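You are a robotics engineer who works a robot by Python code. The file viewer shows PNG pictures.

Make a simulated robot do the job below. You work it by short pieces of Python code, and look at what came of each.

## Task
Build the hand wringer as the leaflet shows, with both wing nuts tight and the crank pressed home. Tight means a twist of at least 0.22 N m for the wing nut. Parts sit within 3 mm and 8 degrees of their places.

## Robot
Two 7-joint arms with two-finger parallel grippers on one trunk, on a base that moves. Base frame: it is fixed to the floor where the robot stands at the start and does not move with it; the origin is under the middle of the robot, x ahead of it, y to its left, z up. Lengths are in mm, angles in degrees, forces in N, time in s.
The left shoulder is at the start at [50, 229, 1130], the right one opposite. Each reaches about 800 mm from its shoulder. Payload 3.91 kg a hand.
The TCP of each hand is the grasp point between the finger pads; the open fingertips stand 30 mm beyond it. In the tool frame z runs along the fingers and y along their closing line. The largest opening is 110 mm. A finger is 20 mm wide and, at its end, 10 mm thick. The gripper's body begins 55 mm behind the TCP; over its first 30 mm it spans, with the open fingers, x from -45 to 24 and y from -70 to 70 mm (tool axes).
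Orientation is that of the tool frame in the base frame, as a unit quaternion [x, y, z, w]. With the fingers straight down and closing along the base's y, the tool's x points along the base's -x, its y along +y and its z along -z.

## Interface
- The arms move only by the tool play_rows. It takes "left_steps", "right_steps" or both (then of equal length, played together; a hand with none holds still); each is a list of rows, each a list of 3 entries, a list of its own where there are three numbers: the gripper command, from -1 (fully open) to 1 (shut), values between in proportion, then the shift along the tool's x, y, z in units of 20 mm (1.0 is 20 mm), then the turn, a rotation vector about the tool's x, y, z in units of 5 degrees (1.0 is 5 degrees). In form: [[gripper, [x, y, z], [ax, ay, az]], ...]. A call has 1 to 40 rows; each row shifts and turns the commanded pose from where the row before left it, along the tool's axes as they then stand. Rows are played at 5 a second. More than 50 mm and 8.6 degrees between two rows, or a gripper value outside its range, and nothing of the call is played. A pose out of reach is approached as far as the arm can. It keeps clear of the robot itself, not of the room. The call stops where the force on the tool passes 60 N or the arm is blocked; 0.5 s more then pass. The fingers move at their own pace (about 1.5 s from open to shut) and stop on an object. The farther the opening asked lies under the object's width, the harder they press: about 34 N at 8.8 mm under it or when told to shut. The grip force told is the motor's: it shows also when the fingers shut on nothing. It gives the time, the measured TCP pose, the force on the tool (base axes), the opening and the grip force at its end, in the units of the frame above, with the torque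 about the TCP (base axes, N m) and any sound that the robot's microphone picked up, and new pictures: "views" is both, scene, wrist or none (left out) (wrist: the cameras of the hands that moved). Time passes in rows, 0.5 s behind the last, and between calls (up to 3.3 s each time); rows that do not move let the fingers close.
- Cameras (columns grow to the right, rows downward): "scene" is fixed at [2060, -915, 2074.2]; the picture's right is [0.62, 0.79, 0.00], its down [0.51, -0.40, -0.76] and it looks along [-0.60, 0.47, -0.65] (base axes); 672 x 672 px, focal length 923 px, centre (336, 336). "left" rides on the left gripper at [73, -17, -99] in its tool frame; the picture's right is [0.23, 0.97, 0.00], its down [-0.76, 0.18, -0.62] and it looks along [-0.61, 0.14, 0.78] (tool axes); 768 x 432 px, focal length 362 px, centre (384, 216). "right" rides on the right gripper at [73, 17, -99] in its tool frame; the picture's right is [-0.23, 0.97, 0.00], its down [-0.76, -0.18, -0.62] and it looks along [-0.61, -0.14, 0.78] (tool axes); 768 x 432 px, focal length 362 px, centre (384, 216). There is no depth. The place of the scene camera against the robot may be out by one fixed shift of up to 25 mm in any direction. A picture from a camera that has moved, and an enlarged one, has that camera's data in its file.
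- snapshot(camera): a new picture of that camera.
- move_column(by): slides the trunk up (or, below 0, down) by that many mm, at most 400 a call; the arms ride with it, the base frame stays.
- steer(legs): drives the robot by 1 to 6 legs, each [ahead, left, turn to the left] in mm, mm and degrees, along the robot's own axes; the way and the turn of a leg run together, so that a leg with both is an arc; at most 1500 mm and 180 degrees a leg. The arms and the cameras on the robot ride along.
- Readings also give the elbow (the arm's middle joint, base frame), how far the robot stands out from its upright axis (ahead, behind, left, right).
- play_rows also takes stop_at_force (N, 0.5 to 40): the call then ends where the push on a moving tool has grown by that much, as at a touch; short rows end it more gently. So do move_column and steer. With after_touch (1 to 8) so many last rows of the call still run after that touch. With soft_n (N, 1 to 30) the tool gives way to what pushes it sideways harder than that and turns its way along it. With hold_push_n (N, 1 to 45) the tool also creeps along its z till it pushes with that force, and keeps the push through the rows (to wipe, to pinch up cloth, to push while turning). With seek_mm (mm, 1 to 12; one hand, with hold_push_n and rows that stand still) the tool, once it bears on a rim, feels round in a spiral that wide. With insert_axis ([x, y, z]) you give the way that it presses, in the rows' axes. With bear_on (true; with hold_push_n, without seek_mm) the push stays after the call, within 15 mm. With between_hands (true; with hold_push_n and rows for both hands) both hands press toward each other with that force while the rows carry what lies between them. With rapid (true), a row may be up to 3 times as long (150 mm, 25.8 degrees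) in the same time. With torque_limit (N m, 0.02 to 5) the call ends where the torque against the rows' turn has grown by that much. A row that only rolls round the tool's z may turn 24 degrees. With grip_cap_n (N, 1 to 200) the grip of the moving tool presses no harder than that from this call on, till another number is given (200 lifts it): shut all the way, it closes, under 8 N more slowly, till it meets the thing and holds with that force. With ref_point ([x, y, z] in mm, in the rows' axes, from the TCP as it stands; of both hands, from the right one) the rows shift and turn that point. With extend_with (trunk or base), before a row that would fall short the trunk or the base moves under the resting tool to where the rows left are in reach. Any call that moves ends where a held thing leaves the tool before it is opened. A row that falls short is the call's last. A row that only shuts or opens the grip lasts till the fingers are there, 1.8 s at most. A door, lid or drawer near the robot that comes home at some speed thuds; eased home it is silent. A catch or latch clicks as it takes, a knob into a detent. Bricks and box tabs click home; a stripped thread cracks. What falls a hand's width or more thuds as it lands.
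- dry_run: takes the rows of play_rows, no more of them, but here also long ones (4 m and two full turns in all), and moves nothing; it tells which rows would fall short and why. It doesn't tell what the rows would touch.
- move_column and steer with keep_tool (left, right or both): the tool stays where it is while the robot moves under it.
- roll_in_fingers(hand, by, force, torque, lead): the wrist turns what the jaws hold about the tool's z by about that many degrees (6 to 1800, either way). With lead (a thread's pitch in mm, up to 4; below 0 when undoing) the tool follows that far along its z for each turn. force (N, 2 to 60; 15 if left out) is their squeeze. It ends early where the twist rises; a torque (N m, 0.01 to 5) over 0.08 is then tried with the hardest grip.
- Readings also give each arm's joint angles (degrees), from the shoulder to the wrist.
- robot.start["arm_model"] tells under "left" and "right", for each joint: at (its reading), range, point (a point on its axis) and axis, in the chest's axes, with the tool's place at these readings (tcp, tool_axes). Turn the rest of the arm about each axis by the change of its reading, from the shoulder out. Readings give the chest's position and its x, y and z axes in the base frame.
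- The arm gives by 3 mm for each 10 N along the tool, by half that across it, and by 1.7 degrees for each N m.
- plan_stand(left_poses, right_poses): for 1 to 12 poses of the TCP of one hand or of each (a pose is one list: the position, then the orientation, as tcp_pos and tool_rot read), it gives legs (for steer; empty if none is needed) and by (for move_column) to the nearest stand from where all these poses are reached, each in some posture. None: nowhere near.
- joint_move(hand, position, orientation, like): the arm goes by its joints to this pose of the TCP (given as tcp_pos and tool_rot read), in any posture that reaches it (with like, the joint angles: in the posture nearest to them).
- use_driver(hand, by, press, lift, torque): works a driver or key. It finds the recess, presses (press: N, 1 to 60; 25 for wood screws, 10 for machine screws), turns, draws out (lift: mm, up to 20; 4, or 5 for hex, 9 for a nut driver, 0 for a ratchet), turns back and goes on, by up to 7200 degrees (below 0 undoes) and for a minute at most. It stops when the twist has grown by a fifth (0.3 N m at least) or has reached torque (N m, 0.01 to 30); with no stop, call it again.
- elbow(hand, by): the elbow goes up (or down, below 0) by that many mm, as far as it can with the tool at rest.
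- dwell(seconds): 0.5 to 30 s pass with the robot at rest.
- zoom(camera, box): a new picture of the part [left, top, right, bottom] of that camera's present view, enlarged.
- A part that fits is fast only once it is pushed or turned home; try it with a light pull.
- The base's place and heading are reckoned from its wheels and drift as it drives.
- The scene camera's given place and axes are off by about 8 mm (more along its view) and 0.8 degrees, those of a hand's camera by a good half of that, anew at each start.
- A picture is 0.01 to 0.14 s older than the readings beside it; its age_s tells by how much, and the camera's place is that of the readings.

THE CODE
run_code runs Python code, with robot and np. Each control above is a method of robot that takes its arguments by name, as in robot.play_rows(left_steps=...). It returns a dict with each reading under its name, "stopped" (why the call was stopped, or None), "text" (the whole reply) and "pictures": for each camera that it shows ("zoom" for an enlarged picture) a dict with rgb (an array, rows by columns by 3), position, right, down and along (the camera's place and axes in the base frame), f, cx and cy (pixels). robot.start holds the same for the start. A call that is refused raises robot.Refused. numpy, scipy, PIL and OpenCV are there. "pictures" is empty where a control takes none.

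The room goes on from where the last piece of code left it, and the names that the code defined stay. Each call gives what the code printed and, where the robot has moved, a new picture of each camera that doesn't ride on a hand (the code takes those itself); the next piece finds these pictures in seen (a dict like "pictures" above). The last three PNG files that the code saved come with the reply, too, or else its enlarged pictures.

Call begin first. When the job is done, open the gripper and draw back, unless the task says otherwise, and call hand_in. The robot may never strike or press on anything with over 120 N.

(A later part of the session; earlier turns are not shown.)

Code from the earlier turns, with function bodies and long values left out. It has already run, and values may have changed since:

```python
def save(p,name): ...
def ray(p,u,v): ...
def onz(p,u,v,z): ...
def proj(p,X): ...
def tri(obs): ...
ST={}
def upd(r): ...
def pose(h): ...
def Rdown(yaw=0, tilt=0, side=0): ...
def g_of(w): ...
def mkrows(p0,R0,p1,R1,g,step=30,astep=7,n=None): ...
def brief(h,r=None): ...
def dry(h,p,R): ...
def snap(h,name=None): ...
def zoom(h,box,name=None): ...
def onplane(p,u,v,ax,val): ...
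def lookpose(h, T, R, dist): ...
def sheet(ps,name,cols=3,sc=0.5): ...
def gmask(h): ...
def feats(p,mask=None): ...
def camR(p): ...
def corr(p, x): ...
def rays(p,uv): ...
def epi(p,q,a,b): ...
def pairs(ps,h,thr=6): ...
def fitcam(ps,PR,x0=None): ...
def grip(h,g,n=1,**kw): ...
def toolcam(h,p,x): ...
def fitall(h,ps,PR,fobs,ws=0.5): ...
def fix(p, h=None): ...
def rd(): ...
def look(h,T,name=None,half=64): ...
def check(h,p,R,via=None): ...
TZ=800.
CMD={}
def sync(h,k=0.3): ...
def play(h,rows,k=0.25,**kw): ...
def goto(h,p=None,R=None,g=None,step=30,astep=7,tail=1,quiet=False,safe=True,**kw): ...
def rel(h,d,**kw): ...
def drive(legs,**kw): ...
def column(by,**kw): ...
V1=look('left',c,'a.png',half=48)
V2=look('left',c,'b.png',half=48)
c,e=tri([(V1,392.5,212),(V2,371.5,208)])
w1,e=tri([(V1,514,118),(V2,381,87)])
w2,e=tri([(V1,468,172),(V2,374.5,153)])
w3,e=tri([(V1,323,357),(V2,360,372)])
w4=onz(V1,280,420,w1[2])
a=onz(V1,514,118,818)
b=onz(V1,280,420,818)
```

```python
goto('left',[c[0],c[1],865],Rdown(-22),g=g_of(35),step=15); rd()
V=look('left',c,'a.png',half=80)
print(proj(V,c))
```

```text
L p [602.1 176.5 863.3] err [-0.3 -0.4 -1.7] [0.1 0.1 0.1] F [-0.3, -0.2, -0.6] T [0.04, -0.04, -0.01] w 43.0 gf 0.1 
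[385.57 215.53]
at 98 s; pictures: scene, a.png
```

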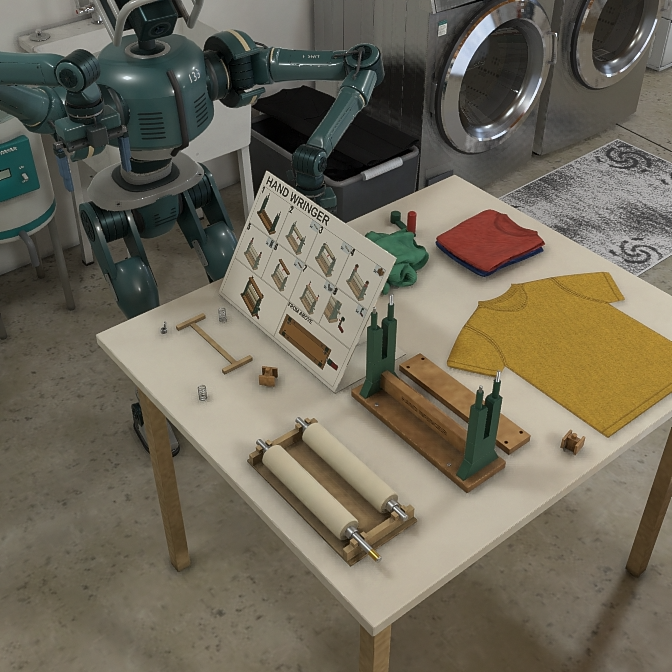

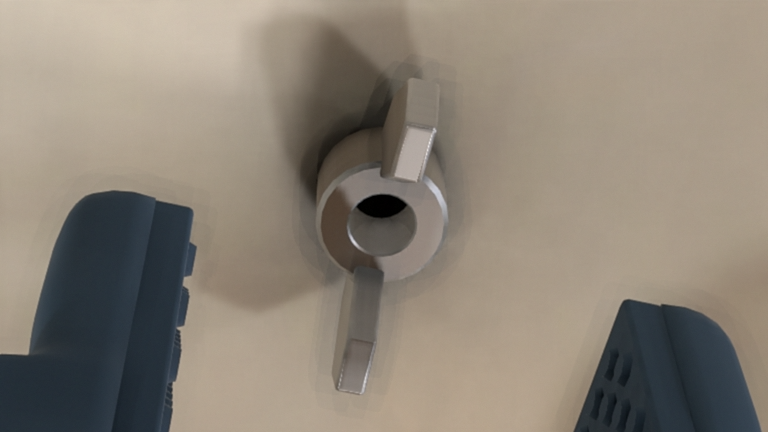

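```python
c=onz(V,382.5,225,811.5); print(c)
goto('left',[c[0],c[1],833],Rdown(-22),step=5,stop_at_force=4)
r=grip('left',1,6,grip_cap_n=15); brief('left')
rel('left',[0,0,40],step=10); rd()
V=look('left',CMD['left'][0]-[0,0,20],'a.png',half=80)
```

```text
[603.72 176.4  811.5 ]
L p [603.7 178.  830.9] err [-0.   1.6 -2.1] [0.  0.  0.2] F [0.4, -0.3, -0.5] T [0.02, 0.0, 0.02] w 36.5 gf 0.1 
left p [603.3 177.1 832.3] z [-0.0, -0.002, -1.0] y [0.371, 0.929, -0.002] F [0.3, 0.0, 0.2] T [0.05, 0.0, -0.02] w 11.8 gf 12.9 | stop: None
L p [603.3 177.6 873.2] err [-0.3  0.7  0.8] [-0.1  0.   0.1] F [-0.1, -0.3, -0.7] T [0.01, -0.02, 0.01] w 11.8 gf 12.7
at 105 s; pictures: scene, a.png
```

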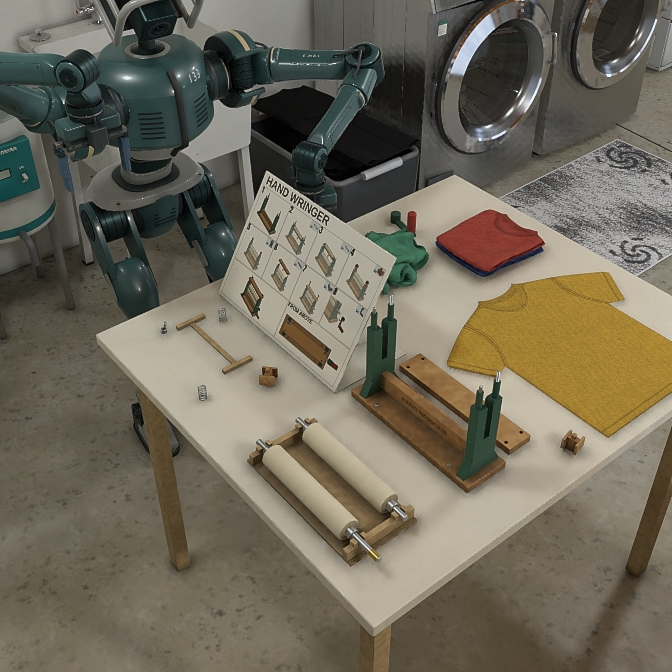

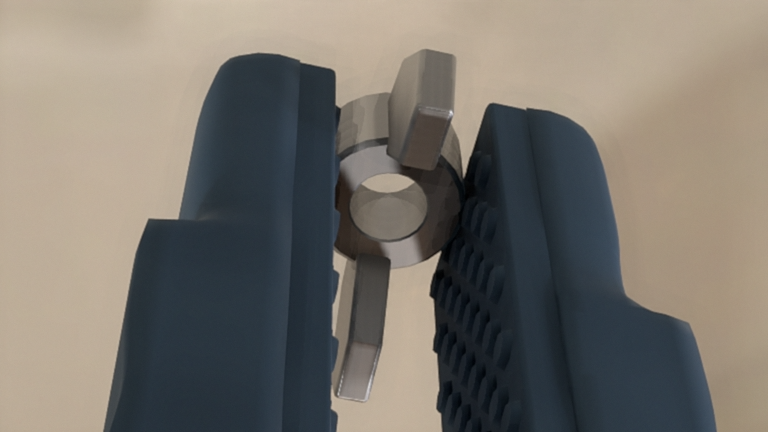

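```python
goto('left',[590,220,1000],Rdown(0))
goto('left',[600,260,1170],Rdown(0))
drive([[30,-490,0]])
goto('left',[770,-300,950],Rdown(0))
goto('left',[770,-300,842],Rdown(0),step=20)
goto('left',[770,-300,828],Rdown(0),step=1,stop_at_force=2)
```

```text
L p [ 590.3  219.2 1000.4] err [ 0.3 -0.8  0.4] [-0.1  0.  -0.2] F [0.4, -0.3, -0.7] T [-0.03, 0.01, -0.02] w 11.8 gf 12.5 
L p [ 598.1  259.5 1171.3] err [-1.9 -0.5  1.3] [-0.1 -0.1  0.3] F [-0.6, 0.7, -0.2] T [0.0, 0.03, 0.01] w 11.8 gf 13.0 
drive None [215.9, -486.6, -0.2] [215.9, -487.6, 1133.3] [457.0, 295.0, 525.0, 530.0]
L p [ 769.8 -301.7  951. ] err [-0.2 -1.7  1. ] [ 0.   0.2 -0.2] F [-0.6, -0.7, 0.3] T [-0.03, 0.0, 0.01] w 11.8 gf 12.2 
L p [ 769.9 -299.8  843.2] err [-0.1  0.2  1.2] [ 0.   0.1 -0.2] F [0.1, 0.0, -0.5] T [-0.02, -0.01, -0.01] w 11.8 gf 12.5 
L p [ 769.5 -300.1  832.4] err [-0.5 -0.1  4.4] [ 0.   0.2 -0.2] F [0.7, -0.6, -0.1] T [0.0, 0.02, 0.01] w 11.8 gf 12.0 STOP: stopped in row 13 (left hand): the force on the tool changed by as much as was asked; the
at 120 s; pictures: scene
```

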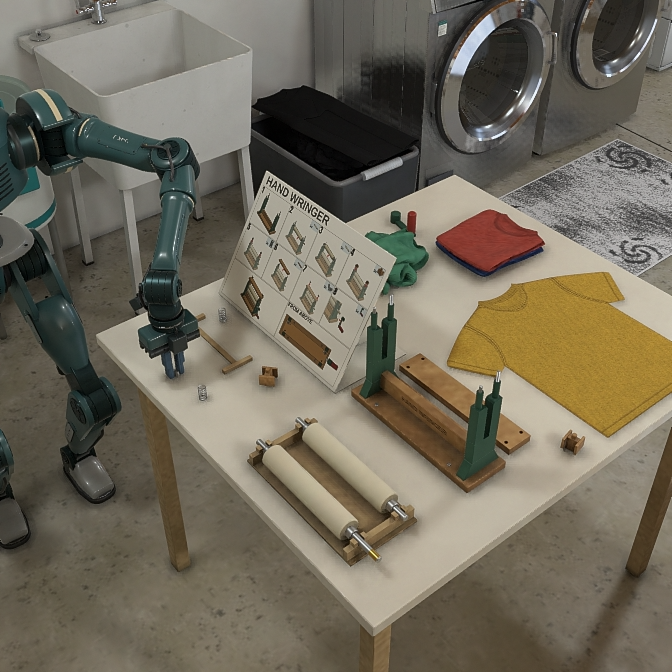

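```python
grip('left',g_of(20),3); grip('left',g_of(40),3)
rel('left',[0,0,60],step=10)
V=look('left',[770,-300,810],'a.png',half=96)
goto('left',[740,-280,1000],Rdown(0))
goto('left',[640,-250,1170],Rdown(0),g=g_of(80))
drive([[-10,620,0]])
goto('left',[580,440,960],Rdown(0)); rd()
V1=look('left',[650,430,820],'b.png',half=130); save(V1['full'],'c.png')
```

```text
L p [ 769.8 -300.   893.4] err [-0.1 -0.3  0.8] [0. 0. 0.] F [1.7, -0.3, 0.0] T [0.01, -0.02, -0.02] w 40.1 gf 0.0 
L p [ 740.3 -280.1 1000.2] err [ 0.3 -0.1  0.2] [-0.3 -0.3  0.3] F [-0.4, -0.3, 0.2] T [-0.01, 0.01, 0.03] w 40.1 gf 0.0 
L p [ 639.2 -251.5 1170.2] err [-0.8 -1.5  0.2] [ 0.  -0.2  0.2] F [-0.2, 0.9, 0.2] T [0.0, 0.04, 0.03] w 80.1 gf 0.1 
drive None [208.5, 138.7, 0.1] [206.8, 138.1, 1131.1] [470.0, 295.0, 513.0, 530.0]
L p [580.  439.9 959.9] err [ 0.  -0.1 -0.1] [ 0.  -0.1  0.1] F [-1.1, 0.5, -0.7] T [0.0, 0.02, -0.04] w 80.1 gf 0.2
at 136 s; pictures: scene, a.png, b.png, c.png
```

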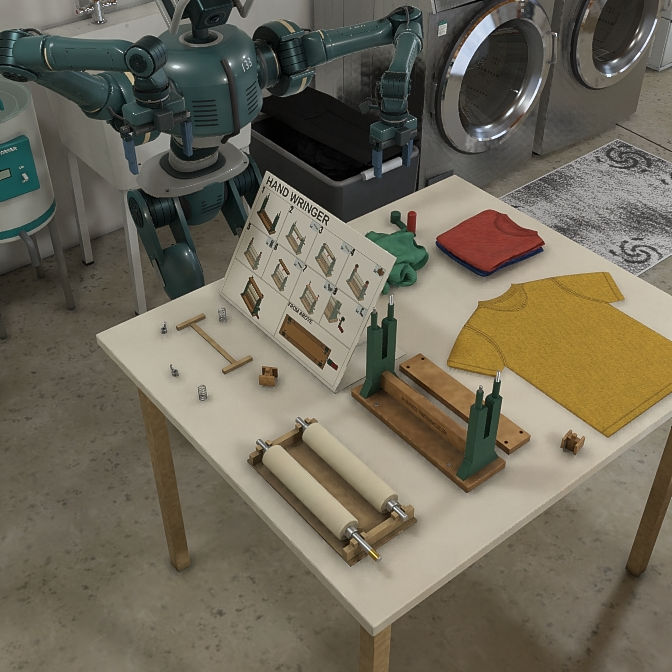

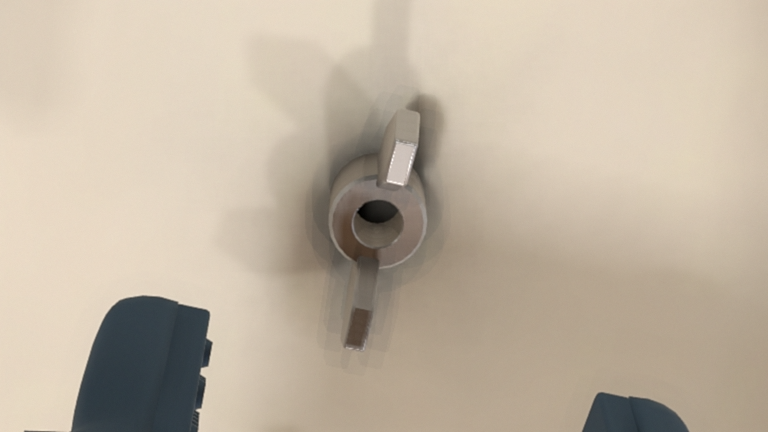

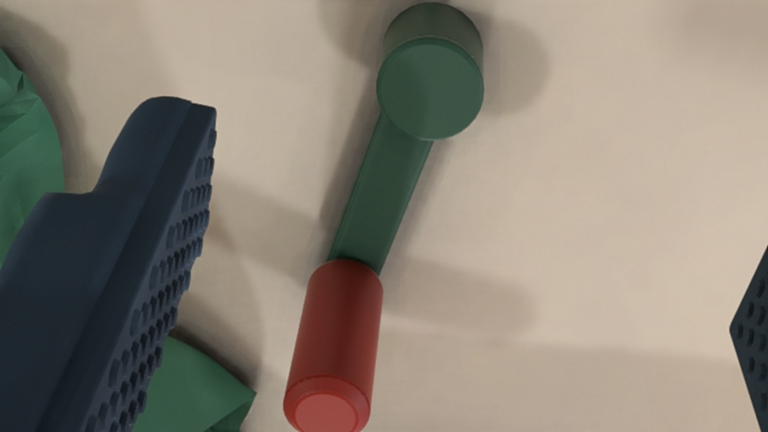

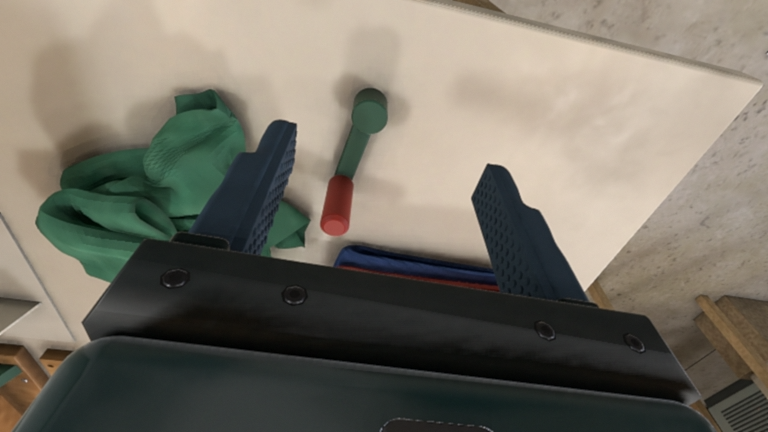

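```python
goto('left',[625,375,950],Rdown(50)); rd()
V2=look('left',[645,425,830],'a.png',half=150)
z=zoom('scene',[375,195,435,255],'b.png')
```

```text
L p [624.9 375.5 948.7] err [-0.1  0.5 -1.3] [ 0.2 -0.1  0.1] F [-0.8, 0.3, -0.2] T [0.05, 0.04, 0.0] w 80.1 gf 0.1
at 138 s; pictures: scene, a.png, b.png
```

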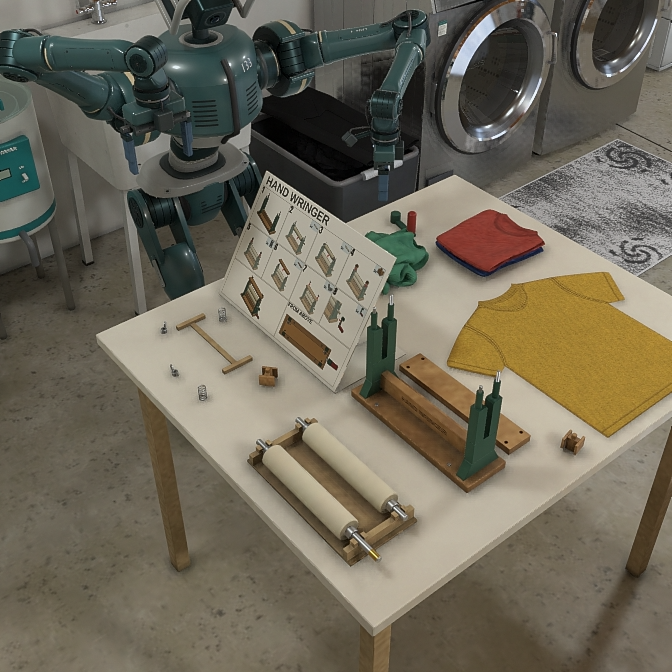

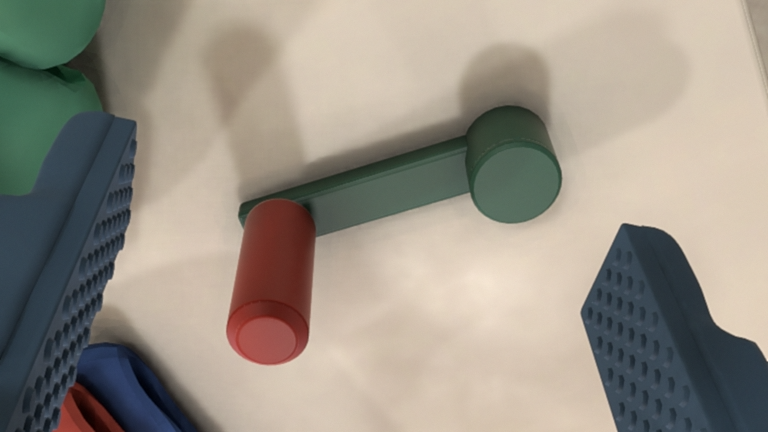

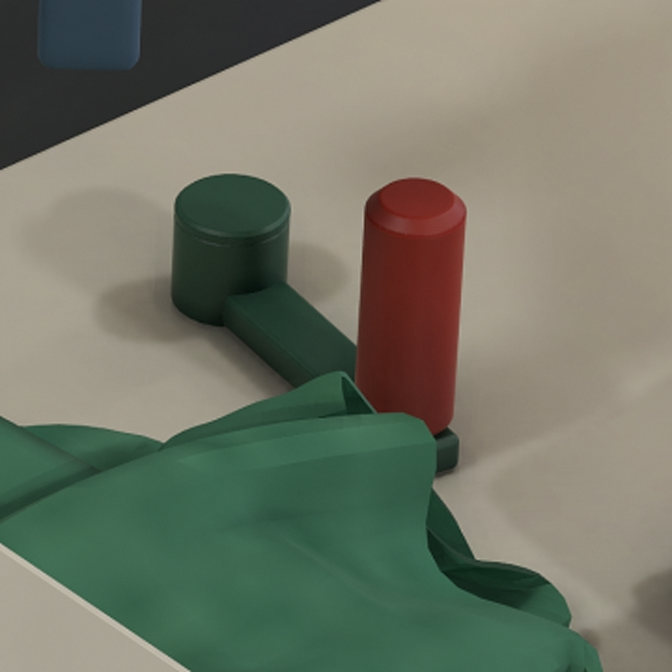

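```python
hub,e=tri([(V1,430.5,89),(V2,516,183)]); print('hub top',hub,e,'dia',107/V1['f']*((hub-V1['position'])@V1['along']))
hd,e=tri([(V1,325.5,415),(V2,266.5,340)]); print('handle top',hd,e,'dia',87/V1['f']*((hd-V1['position'])@V1['along']))
print(np.linalg.norm((hd-hub)[:2]),np.degrees(np.arctan2(*(hd-hub)[[1,0]])))
```

```text
hub top [609.42 434.13 826.92] [[-0.6, -1.6], [-0.6, 1.3]] dia 25.09766816107849
handle top [678.88 423.76 868.39] [[-0.3, -1.1], [-0.4, 1.0]] dia 21.134812200835537
70.23462499028899 -8.495014436041291
at 138 s; pictures: none, as the robot has not moved
```

```python
goto('left',[hub[0],hub[1],900],Rdown(-8.5),g=g_of(50))
goto('left',[hub[0],hub[1],870],Rdown(-8.5),step=15); rd()
V=look('left',hub,'a.png',half=110); print(proj(V,hub))
```

```text
L p [611.2 436.1 899.7] err [ 1.8  2.  -0.3] [-0.2 -0.1 -0.1] F [-1.3, 0.8, 0.0] T [0.02, 0.0, 0.03] w 49.3 gf 0.1 
L p [609.4 433.8 869.3] err [-0.  -0.3 -0.7] [-0.1  0.  -0.1] F [-0.2, -0.4, -0.3] T [0.0, 0.03, -0.02] w 49.3 gf 0.1 
[385.42 216.54]
at 142 s; pictures: scene, a.png
```

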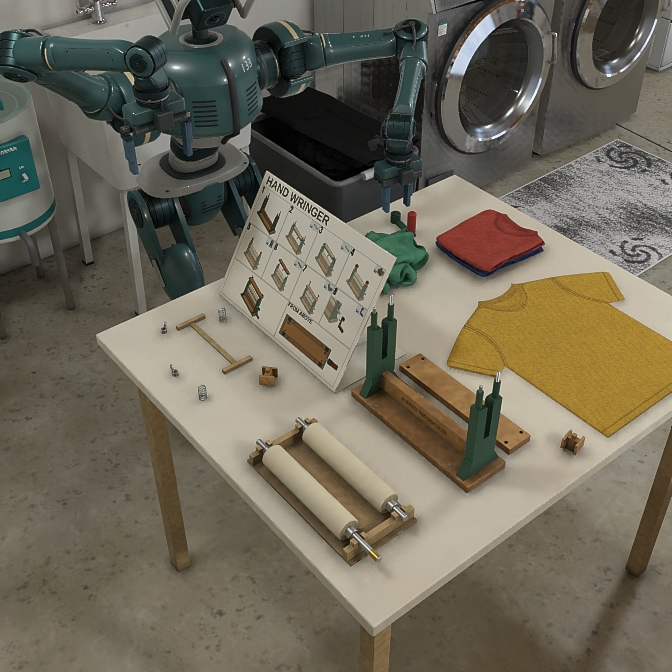

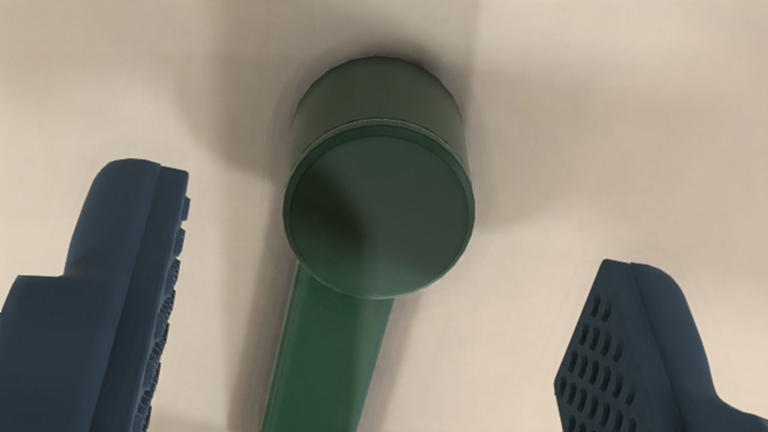

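```python
c=onz(V,380,216,826); print(c)
goto('left',[c[0],c[1],834],Rdown(-8.5),step=6,stop_at_force=4)
r=grip('left',1,6,grip_cap_n=35); brief('left')
rel('left',[0,0,60],step=10); print(rd()['left_force'],ST['left_ft_torque'])
V=look('left',CMD['left'][0]-[0,0,10],'a.png',half=130)
goto('left',[580,400,1180],Rdown(0))
drive([[-30,-640,0]])
rd(); p,_=pose('right')
goto('right',p+[-60,-60,0],Rdown(-90,20)); rd()
P=snap('right','b.png')
```

```text
[609.87 433.48 826.  ]
L p [610.6 434.4 834.7] err [0.7 0.9 0.7] [-0.1  0.  -0.1] F [0.6, 0.6, -1.0] T [0.04, -0.02, 0.0] w 49.3 gf 0.0 
left p [610.6 434.4 834.6] z [0.002, -0.002, -1.0] y [0.15, 0.989, -0.002] F [-0.3, 0.1, -0.2] T [0.0, 0.06, 0.01] w 25.1 gf 33.5 | stop: None
L p [610.1 433.7 894.6] err [-0.1 -0.2  0.3] [-0.1  0.   0.1] F [-0.4, -0.4, -0.6] T [0.02, 0.03, 0.0] w 25.1 gf 33.7 
[0.4, -0.3, -1.2] [0.01, 0.06, -0.03]
L p [ 581.4  398.7 1180.2] err [ 1.4 -1.3  0.2] [ 0.1  0.  -0.2] F [-0.6, -0.5, -1.8] T [-0.01, 0.06, 0.01] w 25.1 gf 34.2 
drive None [170.6, -500.9, 0.8] [174.4, -502.6, 1129.8] [422.0, 295.0, 539.0, 529.0]
R p [ 491.1 -866.3 1189.6] err [-0.3 -0.4 -0.6] [ 0.  -0.1 -0.1] F [0.5, 0.1, 0.9] T [0.0, -0.01, -0.03] w 110.0 gf 0.0
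at 161 s; pictures: scene, a.png, b.png
```

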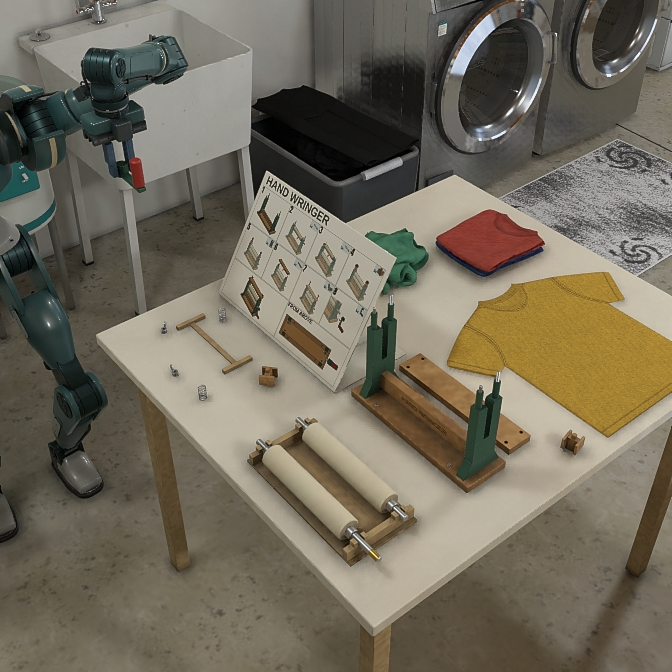

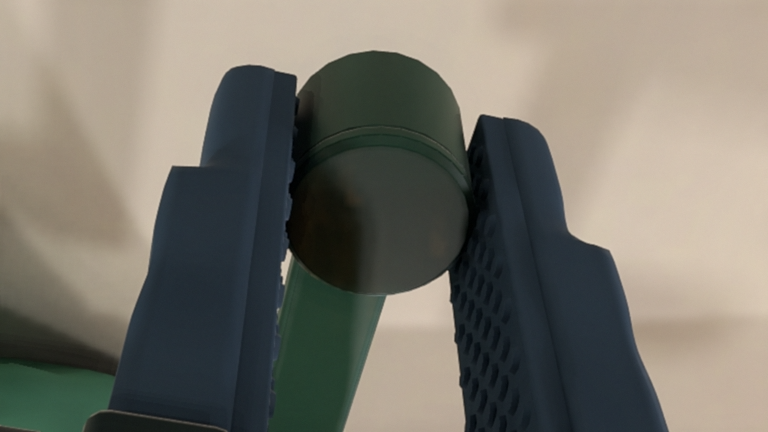

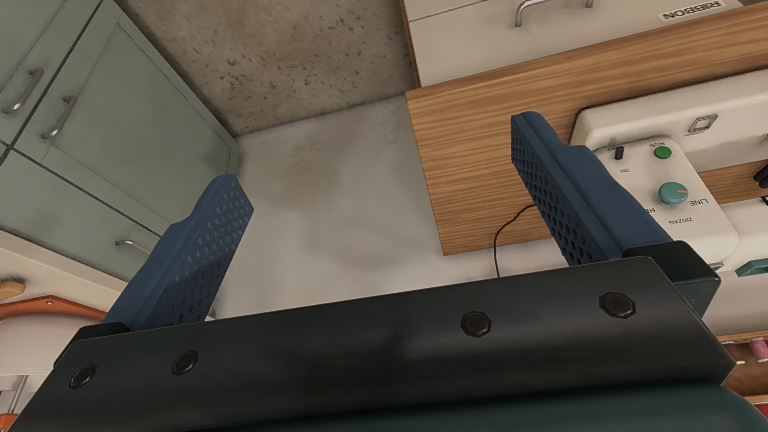

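```python
goto('right',[491,-800,1189],Rdown(-90,-10)); rd()
P2=snap('right','a.png')
goto('right',[560,-800,1189],Rdown(-15,15)); rd()
P3=snap('right','b.png')
print('green cab floor',onz(P,238,136,0),onz(P,120,5,0))
```

```text
R p [ 491.4 -800.6 1188.6] err [ 0.4 -0.6 -0.4] [-0.  -0.1  0.1] F [-0.2, 0.0, 0.5] T [-0.06, 0.0, -0.03] w 110.0 gf 0.1 
R p [ 559.4 -800.3 1188.4] err [-0.6 -0.3 -0.6] [-0.2  0.2 -0.1] F [-0.5, -0.3, 1.0] T [0.01, 0.02, -0.02] w 110.0 gf 0.1 
green cab floor [ -325.21 -1840.15     0.  ] [ -364.34 -1215.81     0.  ]
at 167 s; pictures: scene, a.png, b.png
```

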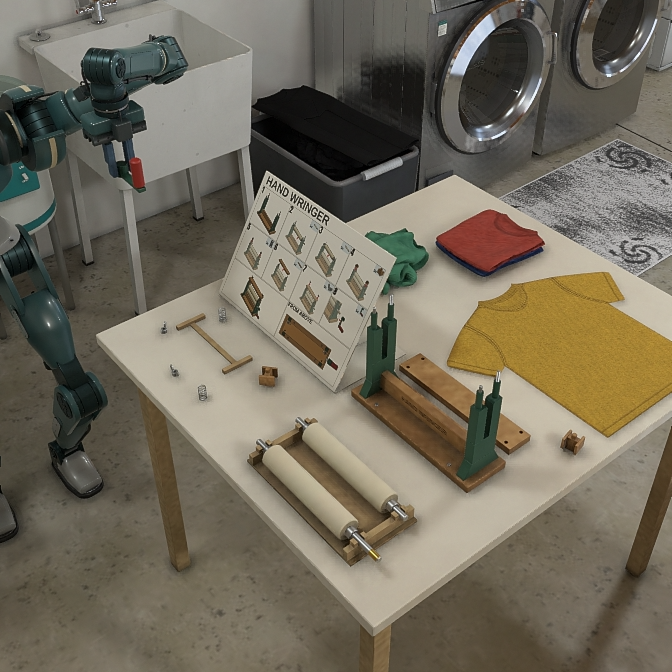

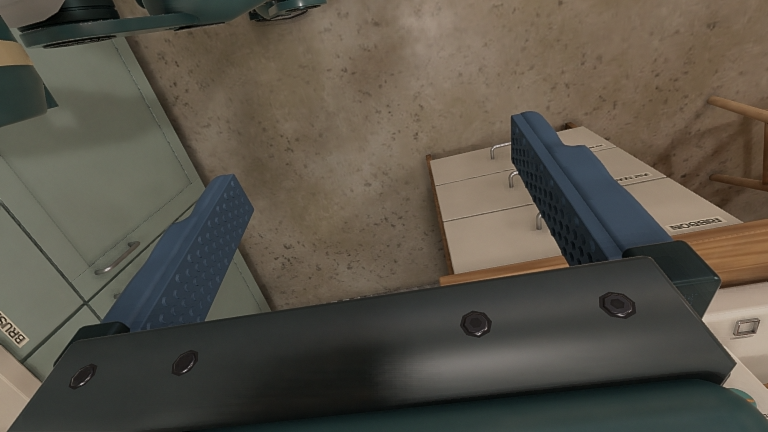

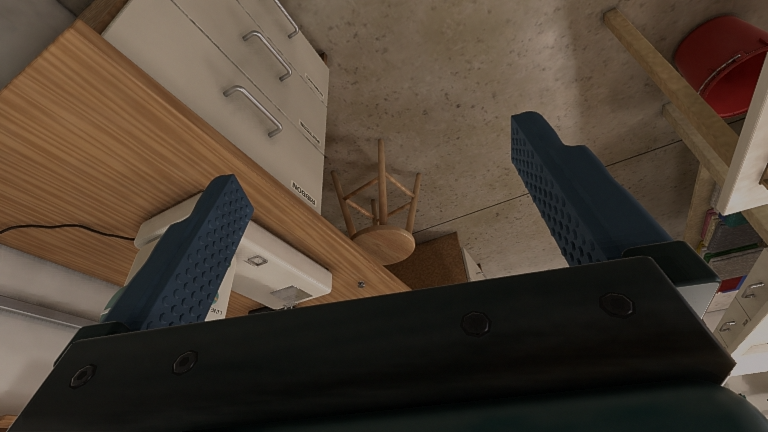

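```python
print('cab top corner',tri([(P,406,91),(P2,440,279),(P3,77,19)]))
print('cab floor',onz(P2,427,157,0),onz(P2,567,123,0),onz(P3,325,55,0))
print('stool',onz(P3,381,140,0),onz(P3,418,174,0),onz(P3,334,172,0),onz(P2,710,100,0))
print('leg',onz(P3,608,14,0),onz(P3,668,106,0),'bucket',onz(P3,690,40,0),onz(P3,720,18,0),onz(P3,675,65,0),onz(P3,700,90,250),onz(P3,745,52,250))
print('green',onz(P2,125,38,0),onz(P2,272,308,0))
print('box',onz(P3,457,231,0),onz(P3,457,231,300))
```

```text
cab top corner (array([  494.93, -1165.36,   780.09]), [[-0.1, 3.4], [0.1, -0.8], [2.7, -1.6]])
cab floor [  514.95 -1221.02     0.  ] [ 1016.61 -1200.3      0.  ] [ 1024.25 -1213.87     0.  ]
stool [ 1481.58 -1228.43     0.  ] [ 1776.14 -1172.53     0.  ] [ 1545.19 -1527.54     0.  ] [ 1479.13 -1221.86     0.  ]
leg [1381.14 -284.32    0.  ] [1949.82  -54.83    0.  ] bucket [1639.37  -11.35    0.  ] [1596.93   73.89    0.  ] [1731.59  -50.14    0.  ] [1636.46 -102.08  250.  ] [1542.25    2.17  250.  ]
green [-387.55 -606.16    0.  ] [ -343.37 -1819.74     0.  ]
box [ 2383.44 -1168.35     0.  ] [ 1929.46 -1070.88   300.  ]
at 167 s; pictures: none, as the robot has not moved
```

```python
goto('right',[560,-760,1189],Rdown(0))
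drive([[110,-230,0],[0,0,89]])
drive([[0,-880,0]])
rd(); print(ST['left_tcp_pos'],ST['right_tcp_pos'])
P=snap('right','a.png')
```

```text
R p [ 560.2 -758.7 1188.2] err [ 0.2  1.3 -0.8] [0.  0.3 0.2] F [-0.1, 0.5, 0.5] T [0.01, 0.03, 0.02] w 110.0 gf 0.1 
drive None [290.7, -730.7, 89.3] [286.1, -731.4, 1130.9] [432.0, 295.0, 539.0, 513.0]
drive None [1171.1, -744.1, 89.7] [1172.0, -744.5, 1130.1] [432.0, 295.0, 538.0, 513.0]
[914.3, -367.3, 1180.4] [1434.6, -360.5, 1188.4]
at 183 s; pictures: scene, a.png
```

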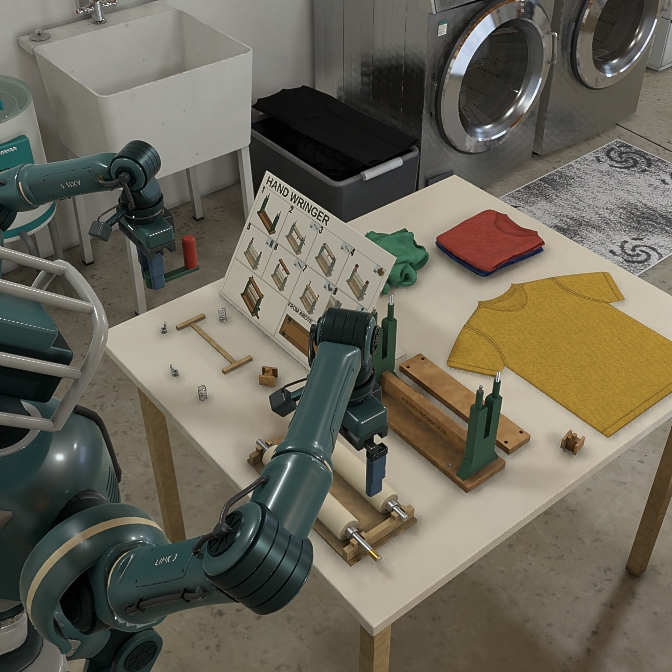

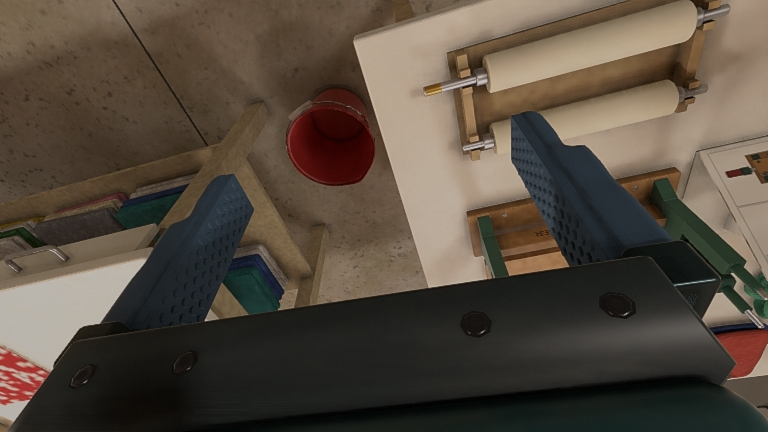

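```python
print(ST['right_joint angles'],ST['left_joint angles'])
goto('right',[1560,-480,1100],Rdown(190,15)); rd()
P1=snap('right','a.png')
goto('right',[1560,-480,900],Rdown(190,30)); rd()
P2=snap('right','b.png')
```

```text
[-20.6, 135.0, 44.9, 101.6, -45.9, 94.8, -140.3] [134.4, 55.1, -100.2, 104.7, -58.3, 109.0, -127.8]
Traceback (most recent call last):
  File "code38", line 3, in <module>
    goto('right',[1560,-480,1100],Rdown(190,15)); rd()
    ~~~~^^^^^^^^^^^^^^^^^^^^^^^^^^^^^^^^^^^^^^^^
  File "code18", line 31, in goto
    if 'every row is in reach' not in t: raise RuntimeError('DRY: '+t)
                                         ^^^^^^^^^^^^^^^^^^^^^^^^^^^^^
RuntimeError: DRY: right hand would fall short: row 6, 7, 8, 9, 10, 11, 12, 13 (row 6: joint 1, 6, 7 at its end (1 is at the shoulder); short by 4.0 mm and 2.0 degrees; another posture of the arm reaches the last pose; with extend_with the robot looks for a place from which the rows are in reach)
at 183 s; pictures: scene
```

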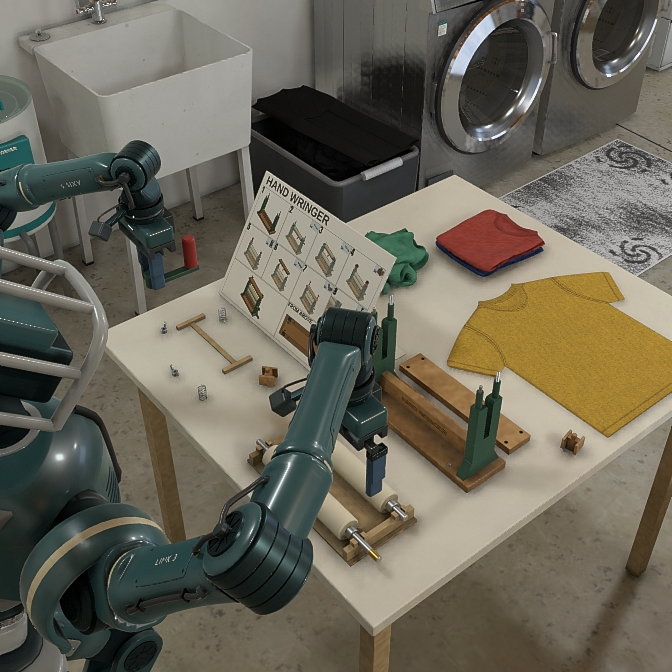

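```python
goto('right',[1540,-420,1150],Rdown(0))
goto('right',[1540,-420,1150],Rdown(-100))
goto('right',[1500,-470,1100],Rdown(-160,10)); rd(); print(ST['right_joint angles'])
P1=snap('right','a.png')
goto('right',[1540,-520,930],Rdown(-170,25)); rd(); print(ST['right_joint angles'])
P2=snap('right','b.png')
```

```text
R p [1541.4 -420.9 1149.7] err [ 1.4 -0.9 -0.3] [ 0.1  0.1 -0.1] F [0.7, 0.7, -0.4] T [0.02, 0.02, 0.0] w 110.0 gf 0.0 
R p [1539.6 -422.4 1149.8] err [-0.4 -2.4 -0.2] [0.2 0.1 0.1] F [-0.5, 0.2, 0.2] T [0.02, 0.0, -0.02] w 110.0 gf 0.1 
R p [1500.1 -471.6 1098.9] err [ 0.1 -1.6 -1.1] [-0.1  0.1 -0.1] F [-0.7, 0.2, -0.3] T [-0.01, 0.01, -0.04] w 110.0 gf 0.0 
[17.5, 132.5, -6.3, 126.5, -38.1, 78.0, 90.2]
R p [1539.8 -520.4  930.4] err [-0.2 -0.4  0.4] [-0.1 -0.2  0.4] F [0.1, 0.1, -0.3] T [0.02, 0.01, -0.03] w 110.0 gf 0.1 
[23.5, 122.1, -51.0, 131.0, -49.9, 55.3, 79.0]
at 195 s; pictures: scene, a.png, b.png
```

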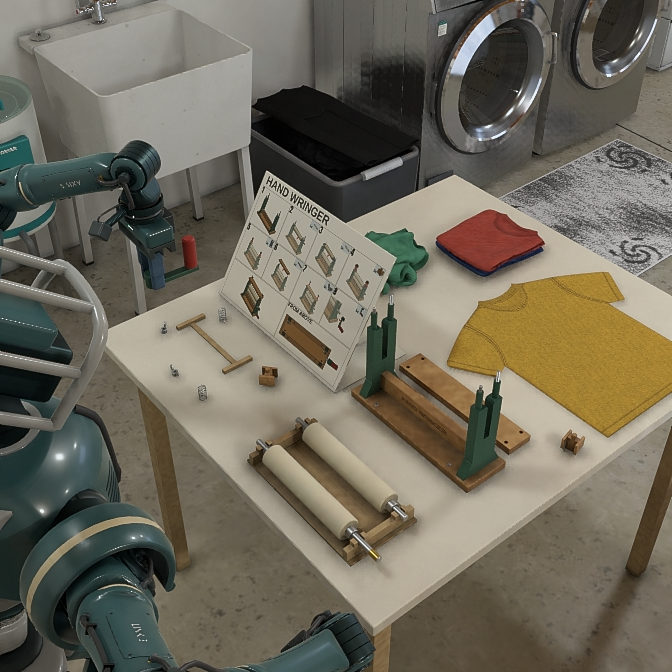

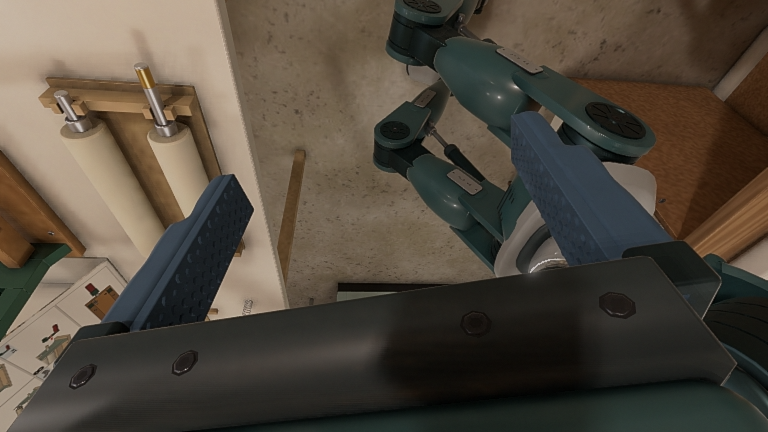

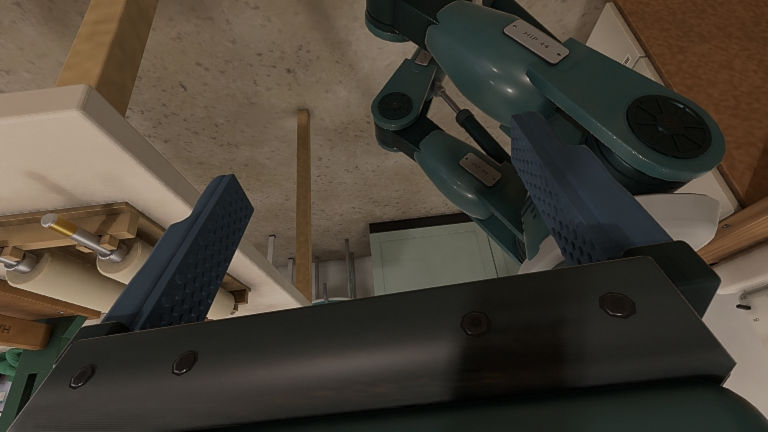

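```python
print('chest',ST['chest position'])
print('left knee axis',tri([(P1,394,131),(P2,396,105)]))
print('left knee front',tri([(P1,374,136),(P2,371,110)]))
print('right hip',tri([(P1,615,122),(P2,669,127)]))
print('right thigh plate',tri([(P1,520,60),(P2,536,42)]))
print('plate front',onplane(P1,495,268,0,1172),onplane(P1,500,245,0,1100))
print('edge',onz(P1,255,190,TZ),onz(P1,290,308,TZ),onz(P2,80,107,TZ),'leg',onz(P1,300,152,0))
print('edge under',onplane(P2,92,86,0,1462))
```

```text
chest [1171.5, -744.5, 1131.1]
left knee axis (array([1060.25, -582.82,  416.69]), [[1.1, 0.4], [-1.3, -0.2]])
left knee front (array([1022.03, -532.53,  389.32]), [[-0.5, -0.2], [0.6, 0.1]])
right hip (array([1342.96, -835.07,  758.76]), [[1.1, -0.2], [-1.7, 0.2]])
right thigh plate (array([1359.4 , -725.4 ,  629.57]), [[0.5, 0.0], [-0.8, 0.0]])
plate front [1172.   -683.85  896.59] [1100.   -745.11  797.1 ]
edge [1206.06 -332.46  800.  ] [ 848.35 -358.42  800.  ] [1480.43 -336.55  800.  ] leg [ 635.77 -280.9     0.  ]
edge under [1462.   -319.76  759.18]
at 195 s; pictures: none, as the robot has not moved
```

```python
goto('right',[1500,-450,1150],Rdown(-100))
goto('right',[1460,-400,1180],Rdown(0))
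drive([[190,40,0]])
goto('left',[930,-300,1020],Rdown(90)); rd()
P=fix(snap('left','a.png'))
goto('left',[930,-360,1020],Rdown(90,-10)); rd()
P=fix(snap('left','b.png'))
```

```text
R p [1499.7 -450.6 1150.4] err [-0.3 -0.6  0.4] [0.  0.  0.3] F [-0.2, 0.4, -0.6] T [0.0, 0.0, 0.0] w 110.0 gf 0.0 
R p [1459.3 -399.3 1179.7] err [-0.7  0.7 -0.3] [-0.2  0.1  0. ] F [-0.3, 0.3, 1.1] T [0.03, 0.01, -0.02] w 110.0 gf 0.0 
drive None [1133.8, -551.1, 89.6] [1132.9, -551.7, 1131.7] [422.0, 295.0, 539.0, 544.0]
Traceback (most recent call last):
  File "code41", line 5, in <module>
    goto('left',[930,-300,1020],Rdown(90)); rd()
    ~~~~^^^^^^^^^^^^^^^^^^^^^^^^^^^^^^^^^^
  File "code18", line 31, in goto
    if 'every row is in reach' not in t: raise RuntimeError('DRY: '+t)
                                         ^^^^^^^^^^^^^^^^^^^^^^^^^^^^^
RuntimeError: DRY: left hand would fall short: row 5 (row 5: joint 4 at its end (1 is at the shoulder); short by 12.0 mm and 0.0 degrees; the last pose is in reach with the trunk moved by -50.0 mm; with extend_with the robot looks for a place from which the rows are in reach)
at 203 s; pictures: scene
```

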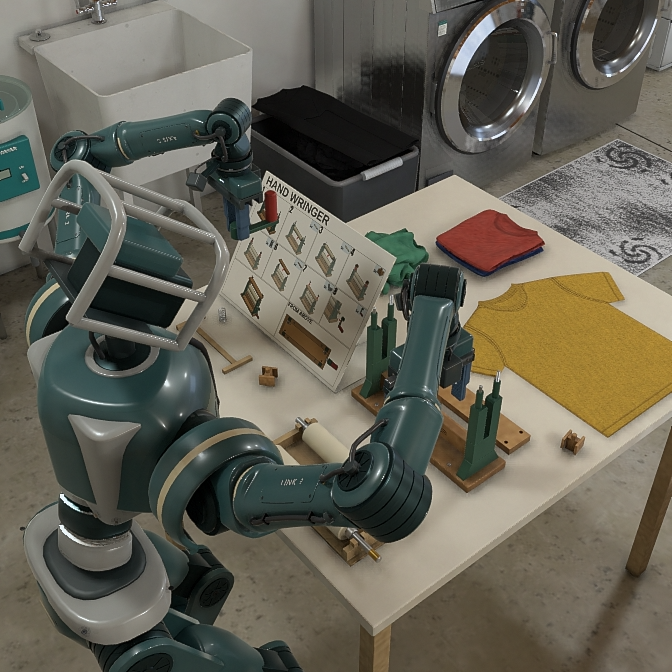

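```python
column(90)
print(ST['left_tcp_pos'],ST['right_tcp_pos'])
goto('left',[950,-230,1060],Rdown(90,-15)); rd()
P=fix(snap('left','a.png'))
```

```text
column None [1132.7, -551.0, 1221.5] [-442.0, 61.0]
[873.2, -175.2, 1269.6] [1421.4, -206.5, 1269.0]
L p [ 950.  -230.7 1060.5] err [ 0.  -0.7  0.5] [ 0.4  0.1 -0.3] F [0.0, -0.4, -0.8] T [-0.08, 0.01, -0.01] w 25.1 gf 33.8
at 207 s; pictures: scene, a.png
```

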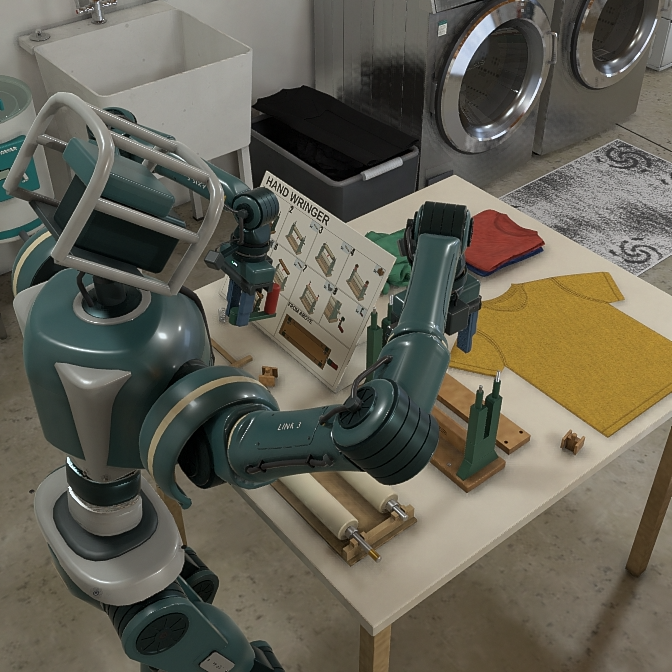

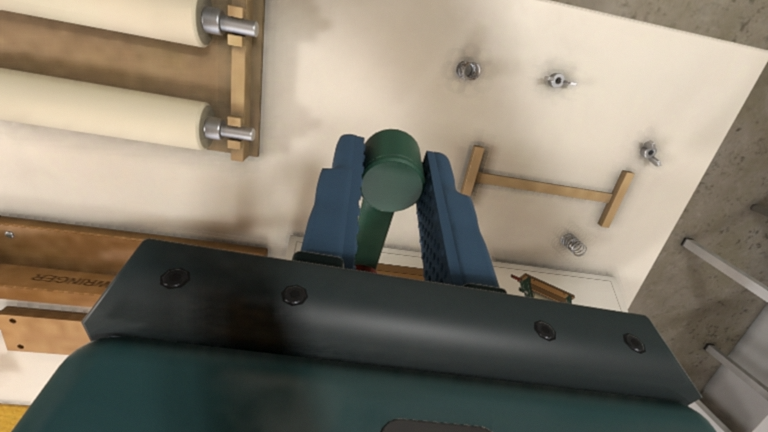

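```python
for n,(u,v,z) in dict(spr2=(470,70,825),nut2=(556,80,812),nut1=(649,153,812),spr1=(578,248,828),tray=(258,155,806),tray0=(265,0,806),edge=(560,0,800),corner=(767,52,800),leaf=(628,312,800),leafb=(292,236,800)).items(): print(n,onz(P,u,v,z))
goto('right',[1560,-330,1100],Rdown(0))
goto('left',[1050,-200,1150],Rdown(60,20))
goto('left',[1150,-180,1200],Rdown(0,95)); rd()
S=snap('scene'); u,v=proj(S,ST['left_tcp_pos']); z=zoom('scene',[u-45,v-50,u+65,v+60],'a.png')
```

```text
spr2 [ 868.11 -281.65  825.  ]
nut2 [ 777.35 -291.29  812.  ]
nut1 [ 644.2  -243.46  812.  ]
spr1 [ 684.04 -124.81  828.  ]
tray [1054.96 -156.77  806.  ]
tray0 [1059.47 -297.83  806.  ]
edge [ 796.29 -358.1   800.  ]
corner [ 564.85 -363.47  800.  ]
leaf [544.35 -30.17 800.  ]
leafb [1010.94  -65.51  800.  ]
R p [1560.9 -329.8 1099.3] err [ 0.9  0.2 -0.7] [ 0.5  0.  -0.1] F [0.3, -0.6, 0.9] T [0.02, -0.01, -0.02] w 110.0 gf 0.0 
L p [1051.2 -200.8 1151.1] err [ 1.2 -0.8  1.1] [-0.2 -0.3 -0.1] F [-0.8, -0.2, -2.2] T [-0.06, 0.02, 0.01] w 25.1 gf 33.6 
L p [1150.6 -180.7 1200.5] err [ 0.6 -0.7  0.5] [0.1 0.1 0.1] F [-0.3, -0.2, -1.8] T [-0.02, 0.01, 0.0] w 25.1 gf 34.0
at 216 s; pictures: scene, a.png
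```

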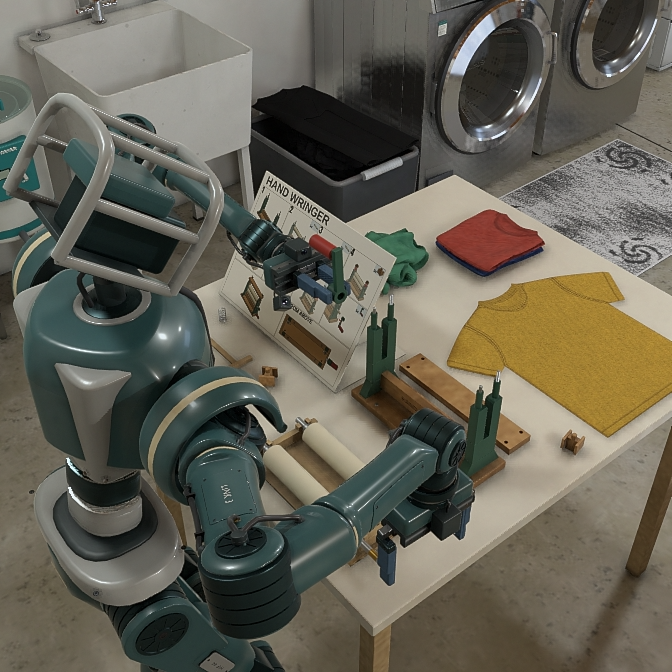

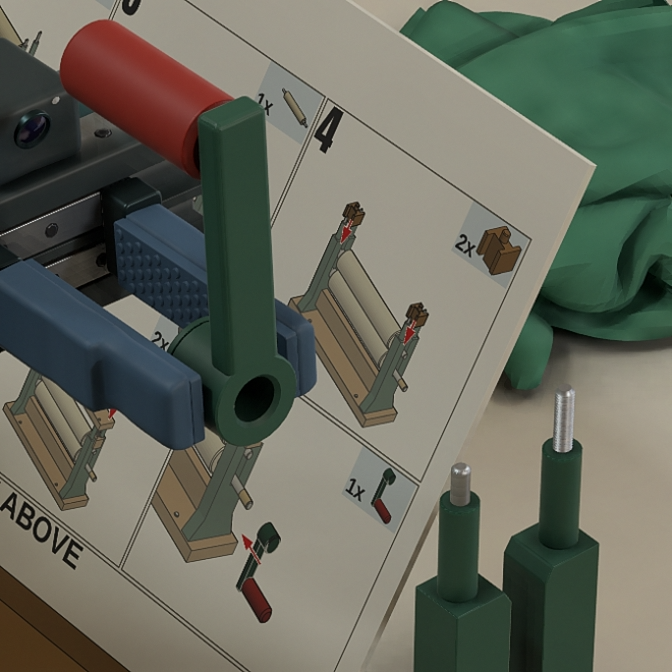

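```python
goto('left',[1050,-200,1150],Rdown(60,20))
goto('left',[985,-220,950],Rdown(90))
goto('left',[985,-285,880],Rdown(90))
goto('left',[985,-285,842],Rdown(90),step=10)
goto('left',[985,-285,828],Rdown(90),step=1,stop_at_force=3)
```

```text
L p [1050.3 -199.6 1149.6] err [ 0.3  0.4 -0.4] [-0.2 -0.2  0. ] F [0.0, 0.5, -0.7] T [-0.05, 0.02, 0.0] w 25.1 gf 34.0 
L p [ 985.  -219.1  950.3] err [0.  0.9 0.3] [ 0.2 -0.   0. ] F [0.1, 0.0, -1.0] T [-0.06, -0.03, 0.01] w 25.1 gf 33.9 
L p [ 985.6 -284.7  880.2] err [0.6 0.3 0.2] [ 0.2 -0.  -0.2] F [0.2, -0.1, -2.0] T [-0.05, 0.02, 0.0] w 25.1 gf 33.6 
L p [ 984.3 -286.7  841.4] err [-0.7 -1.7 -0.6] [ 0.2 -0.  -0.2] F [-0.5, 0.7, -1.5] T [-0.08, 0.02, 0.0] w 25.1 gf 34.2 
L p [ 984.6 -286.3  834.5] err [-0.4 -1.3  6.5] [ 0.6 -0.1 -0.2] F [0.1, -0.6, -0.8] T [0.01, 0.0, 0.01] w 25.1 gf 33.7 STOP: stopped in row 10 (left hand): the force on the tool changed by as much as was asked; the
at 227 s; pictures: scene
```

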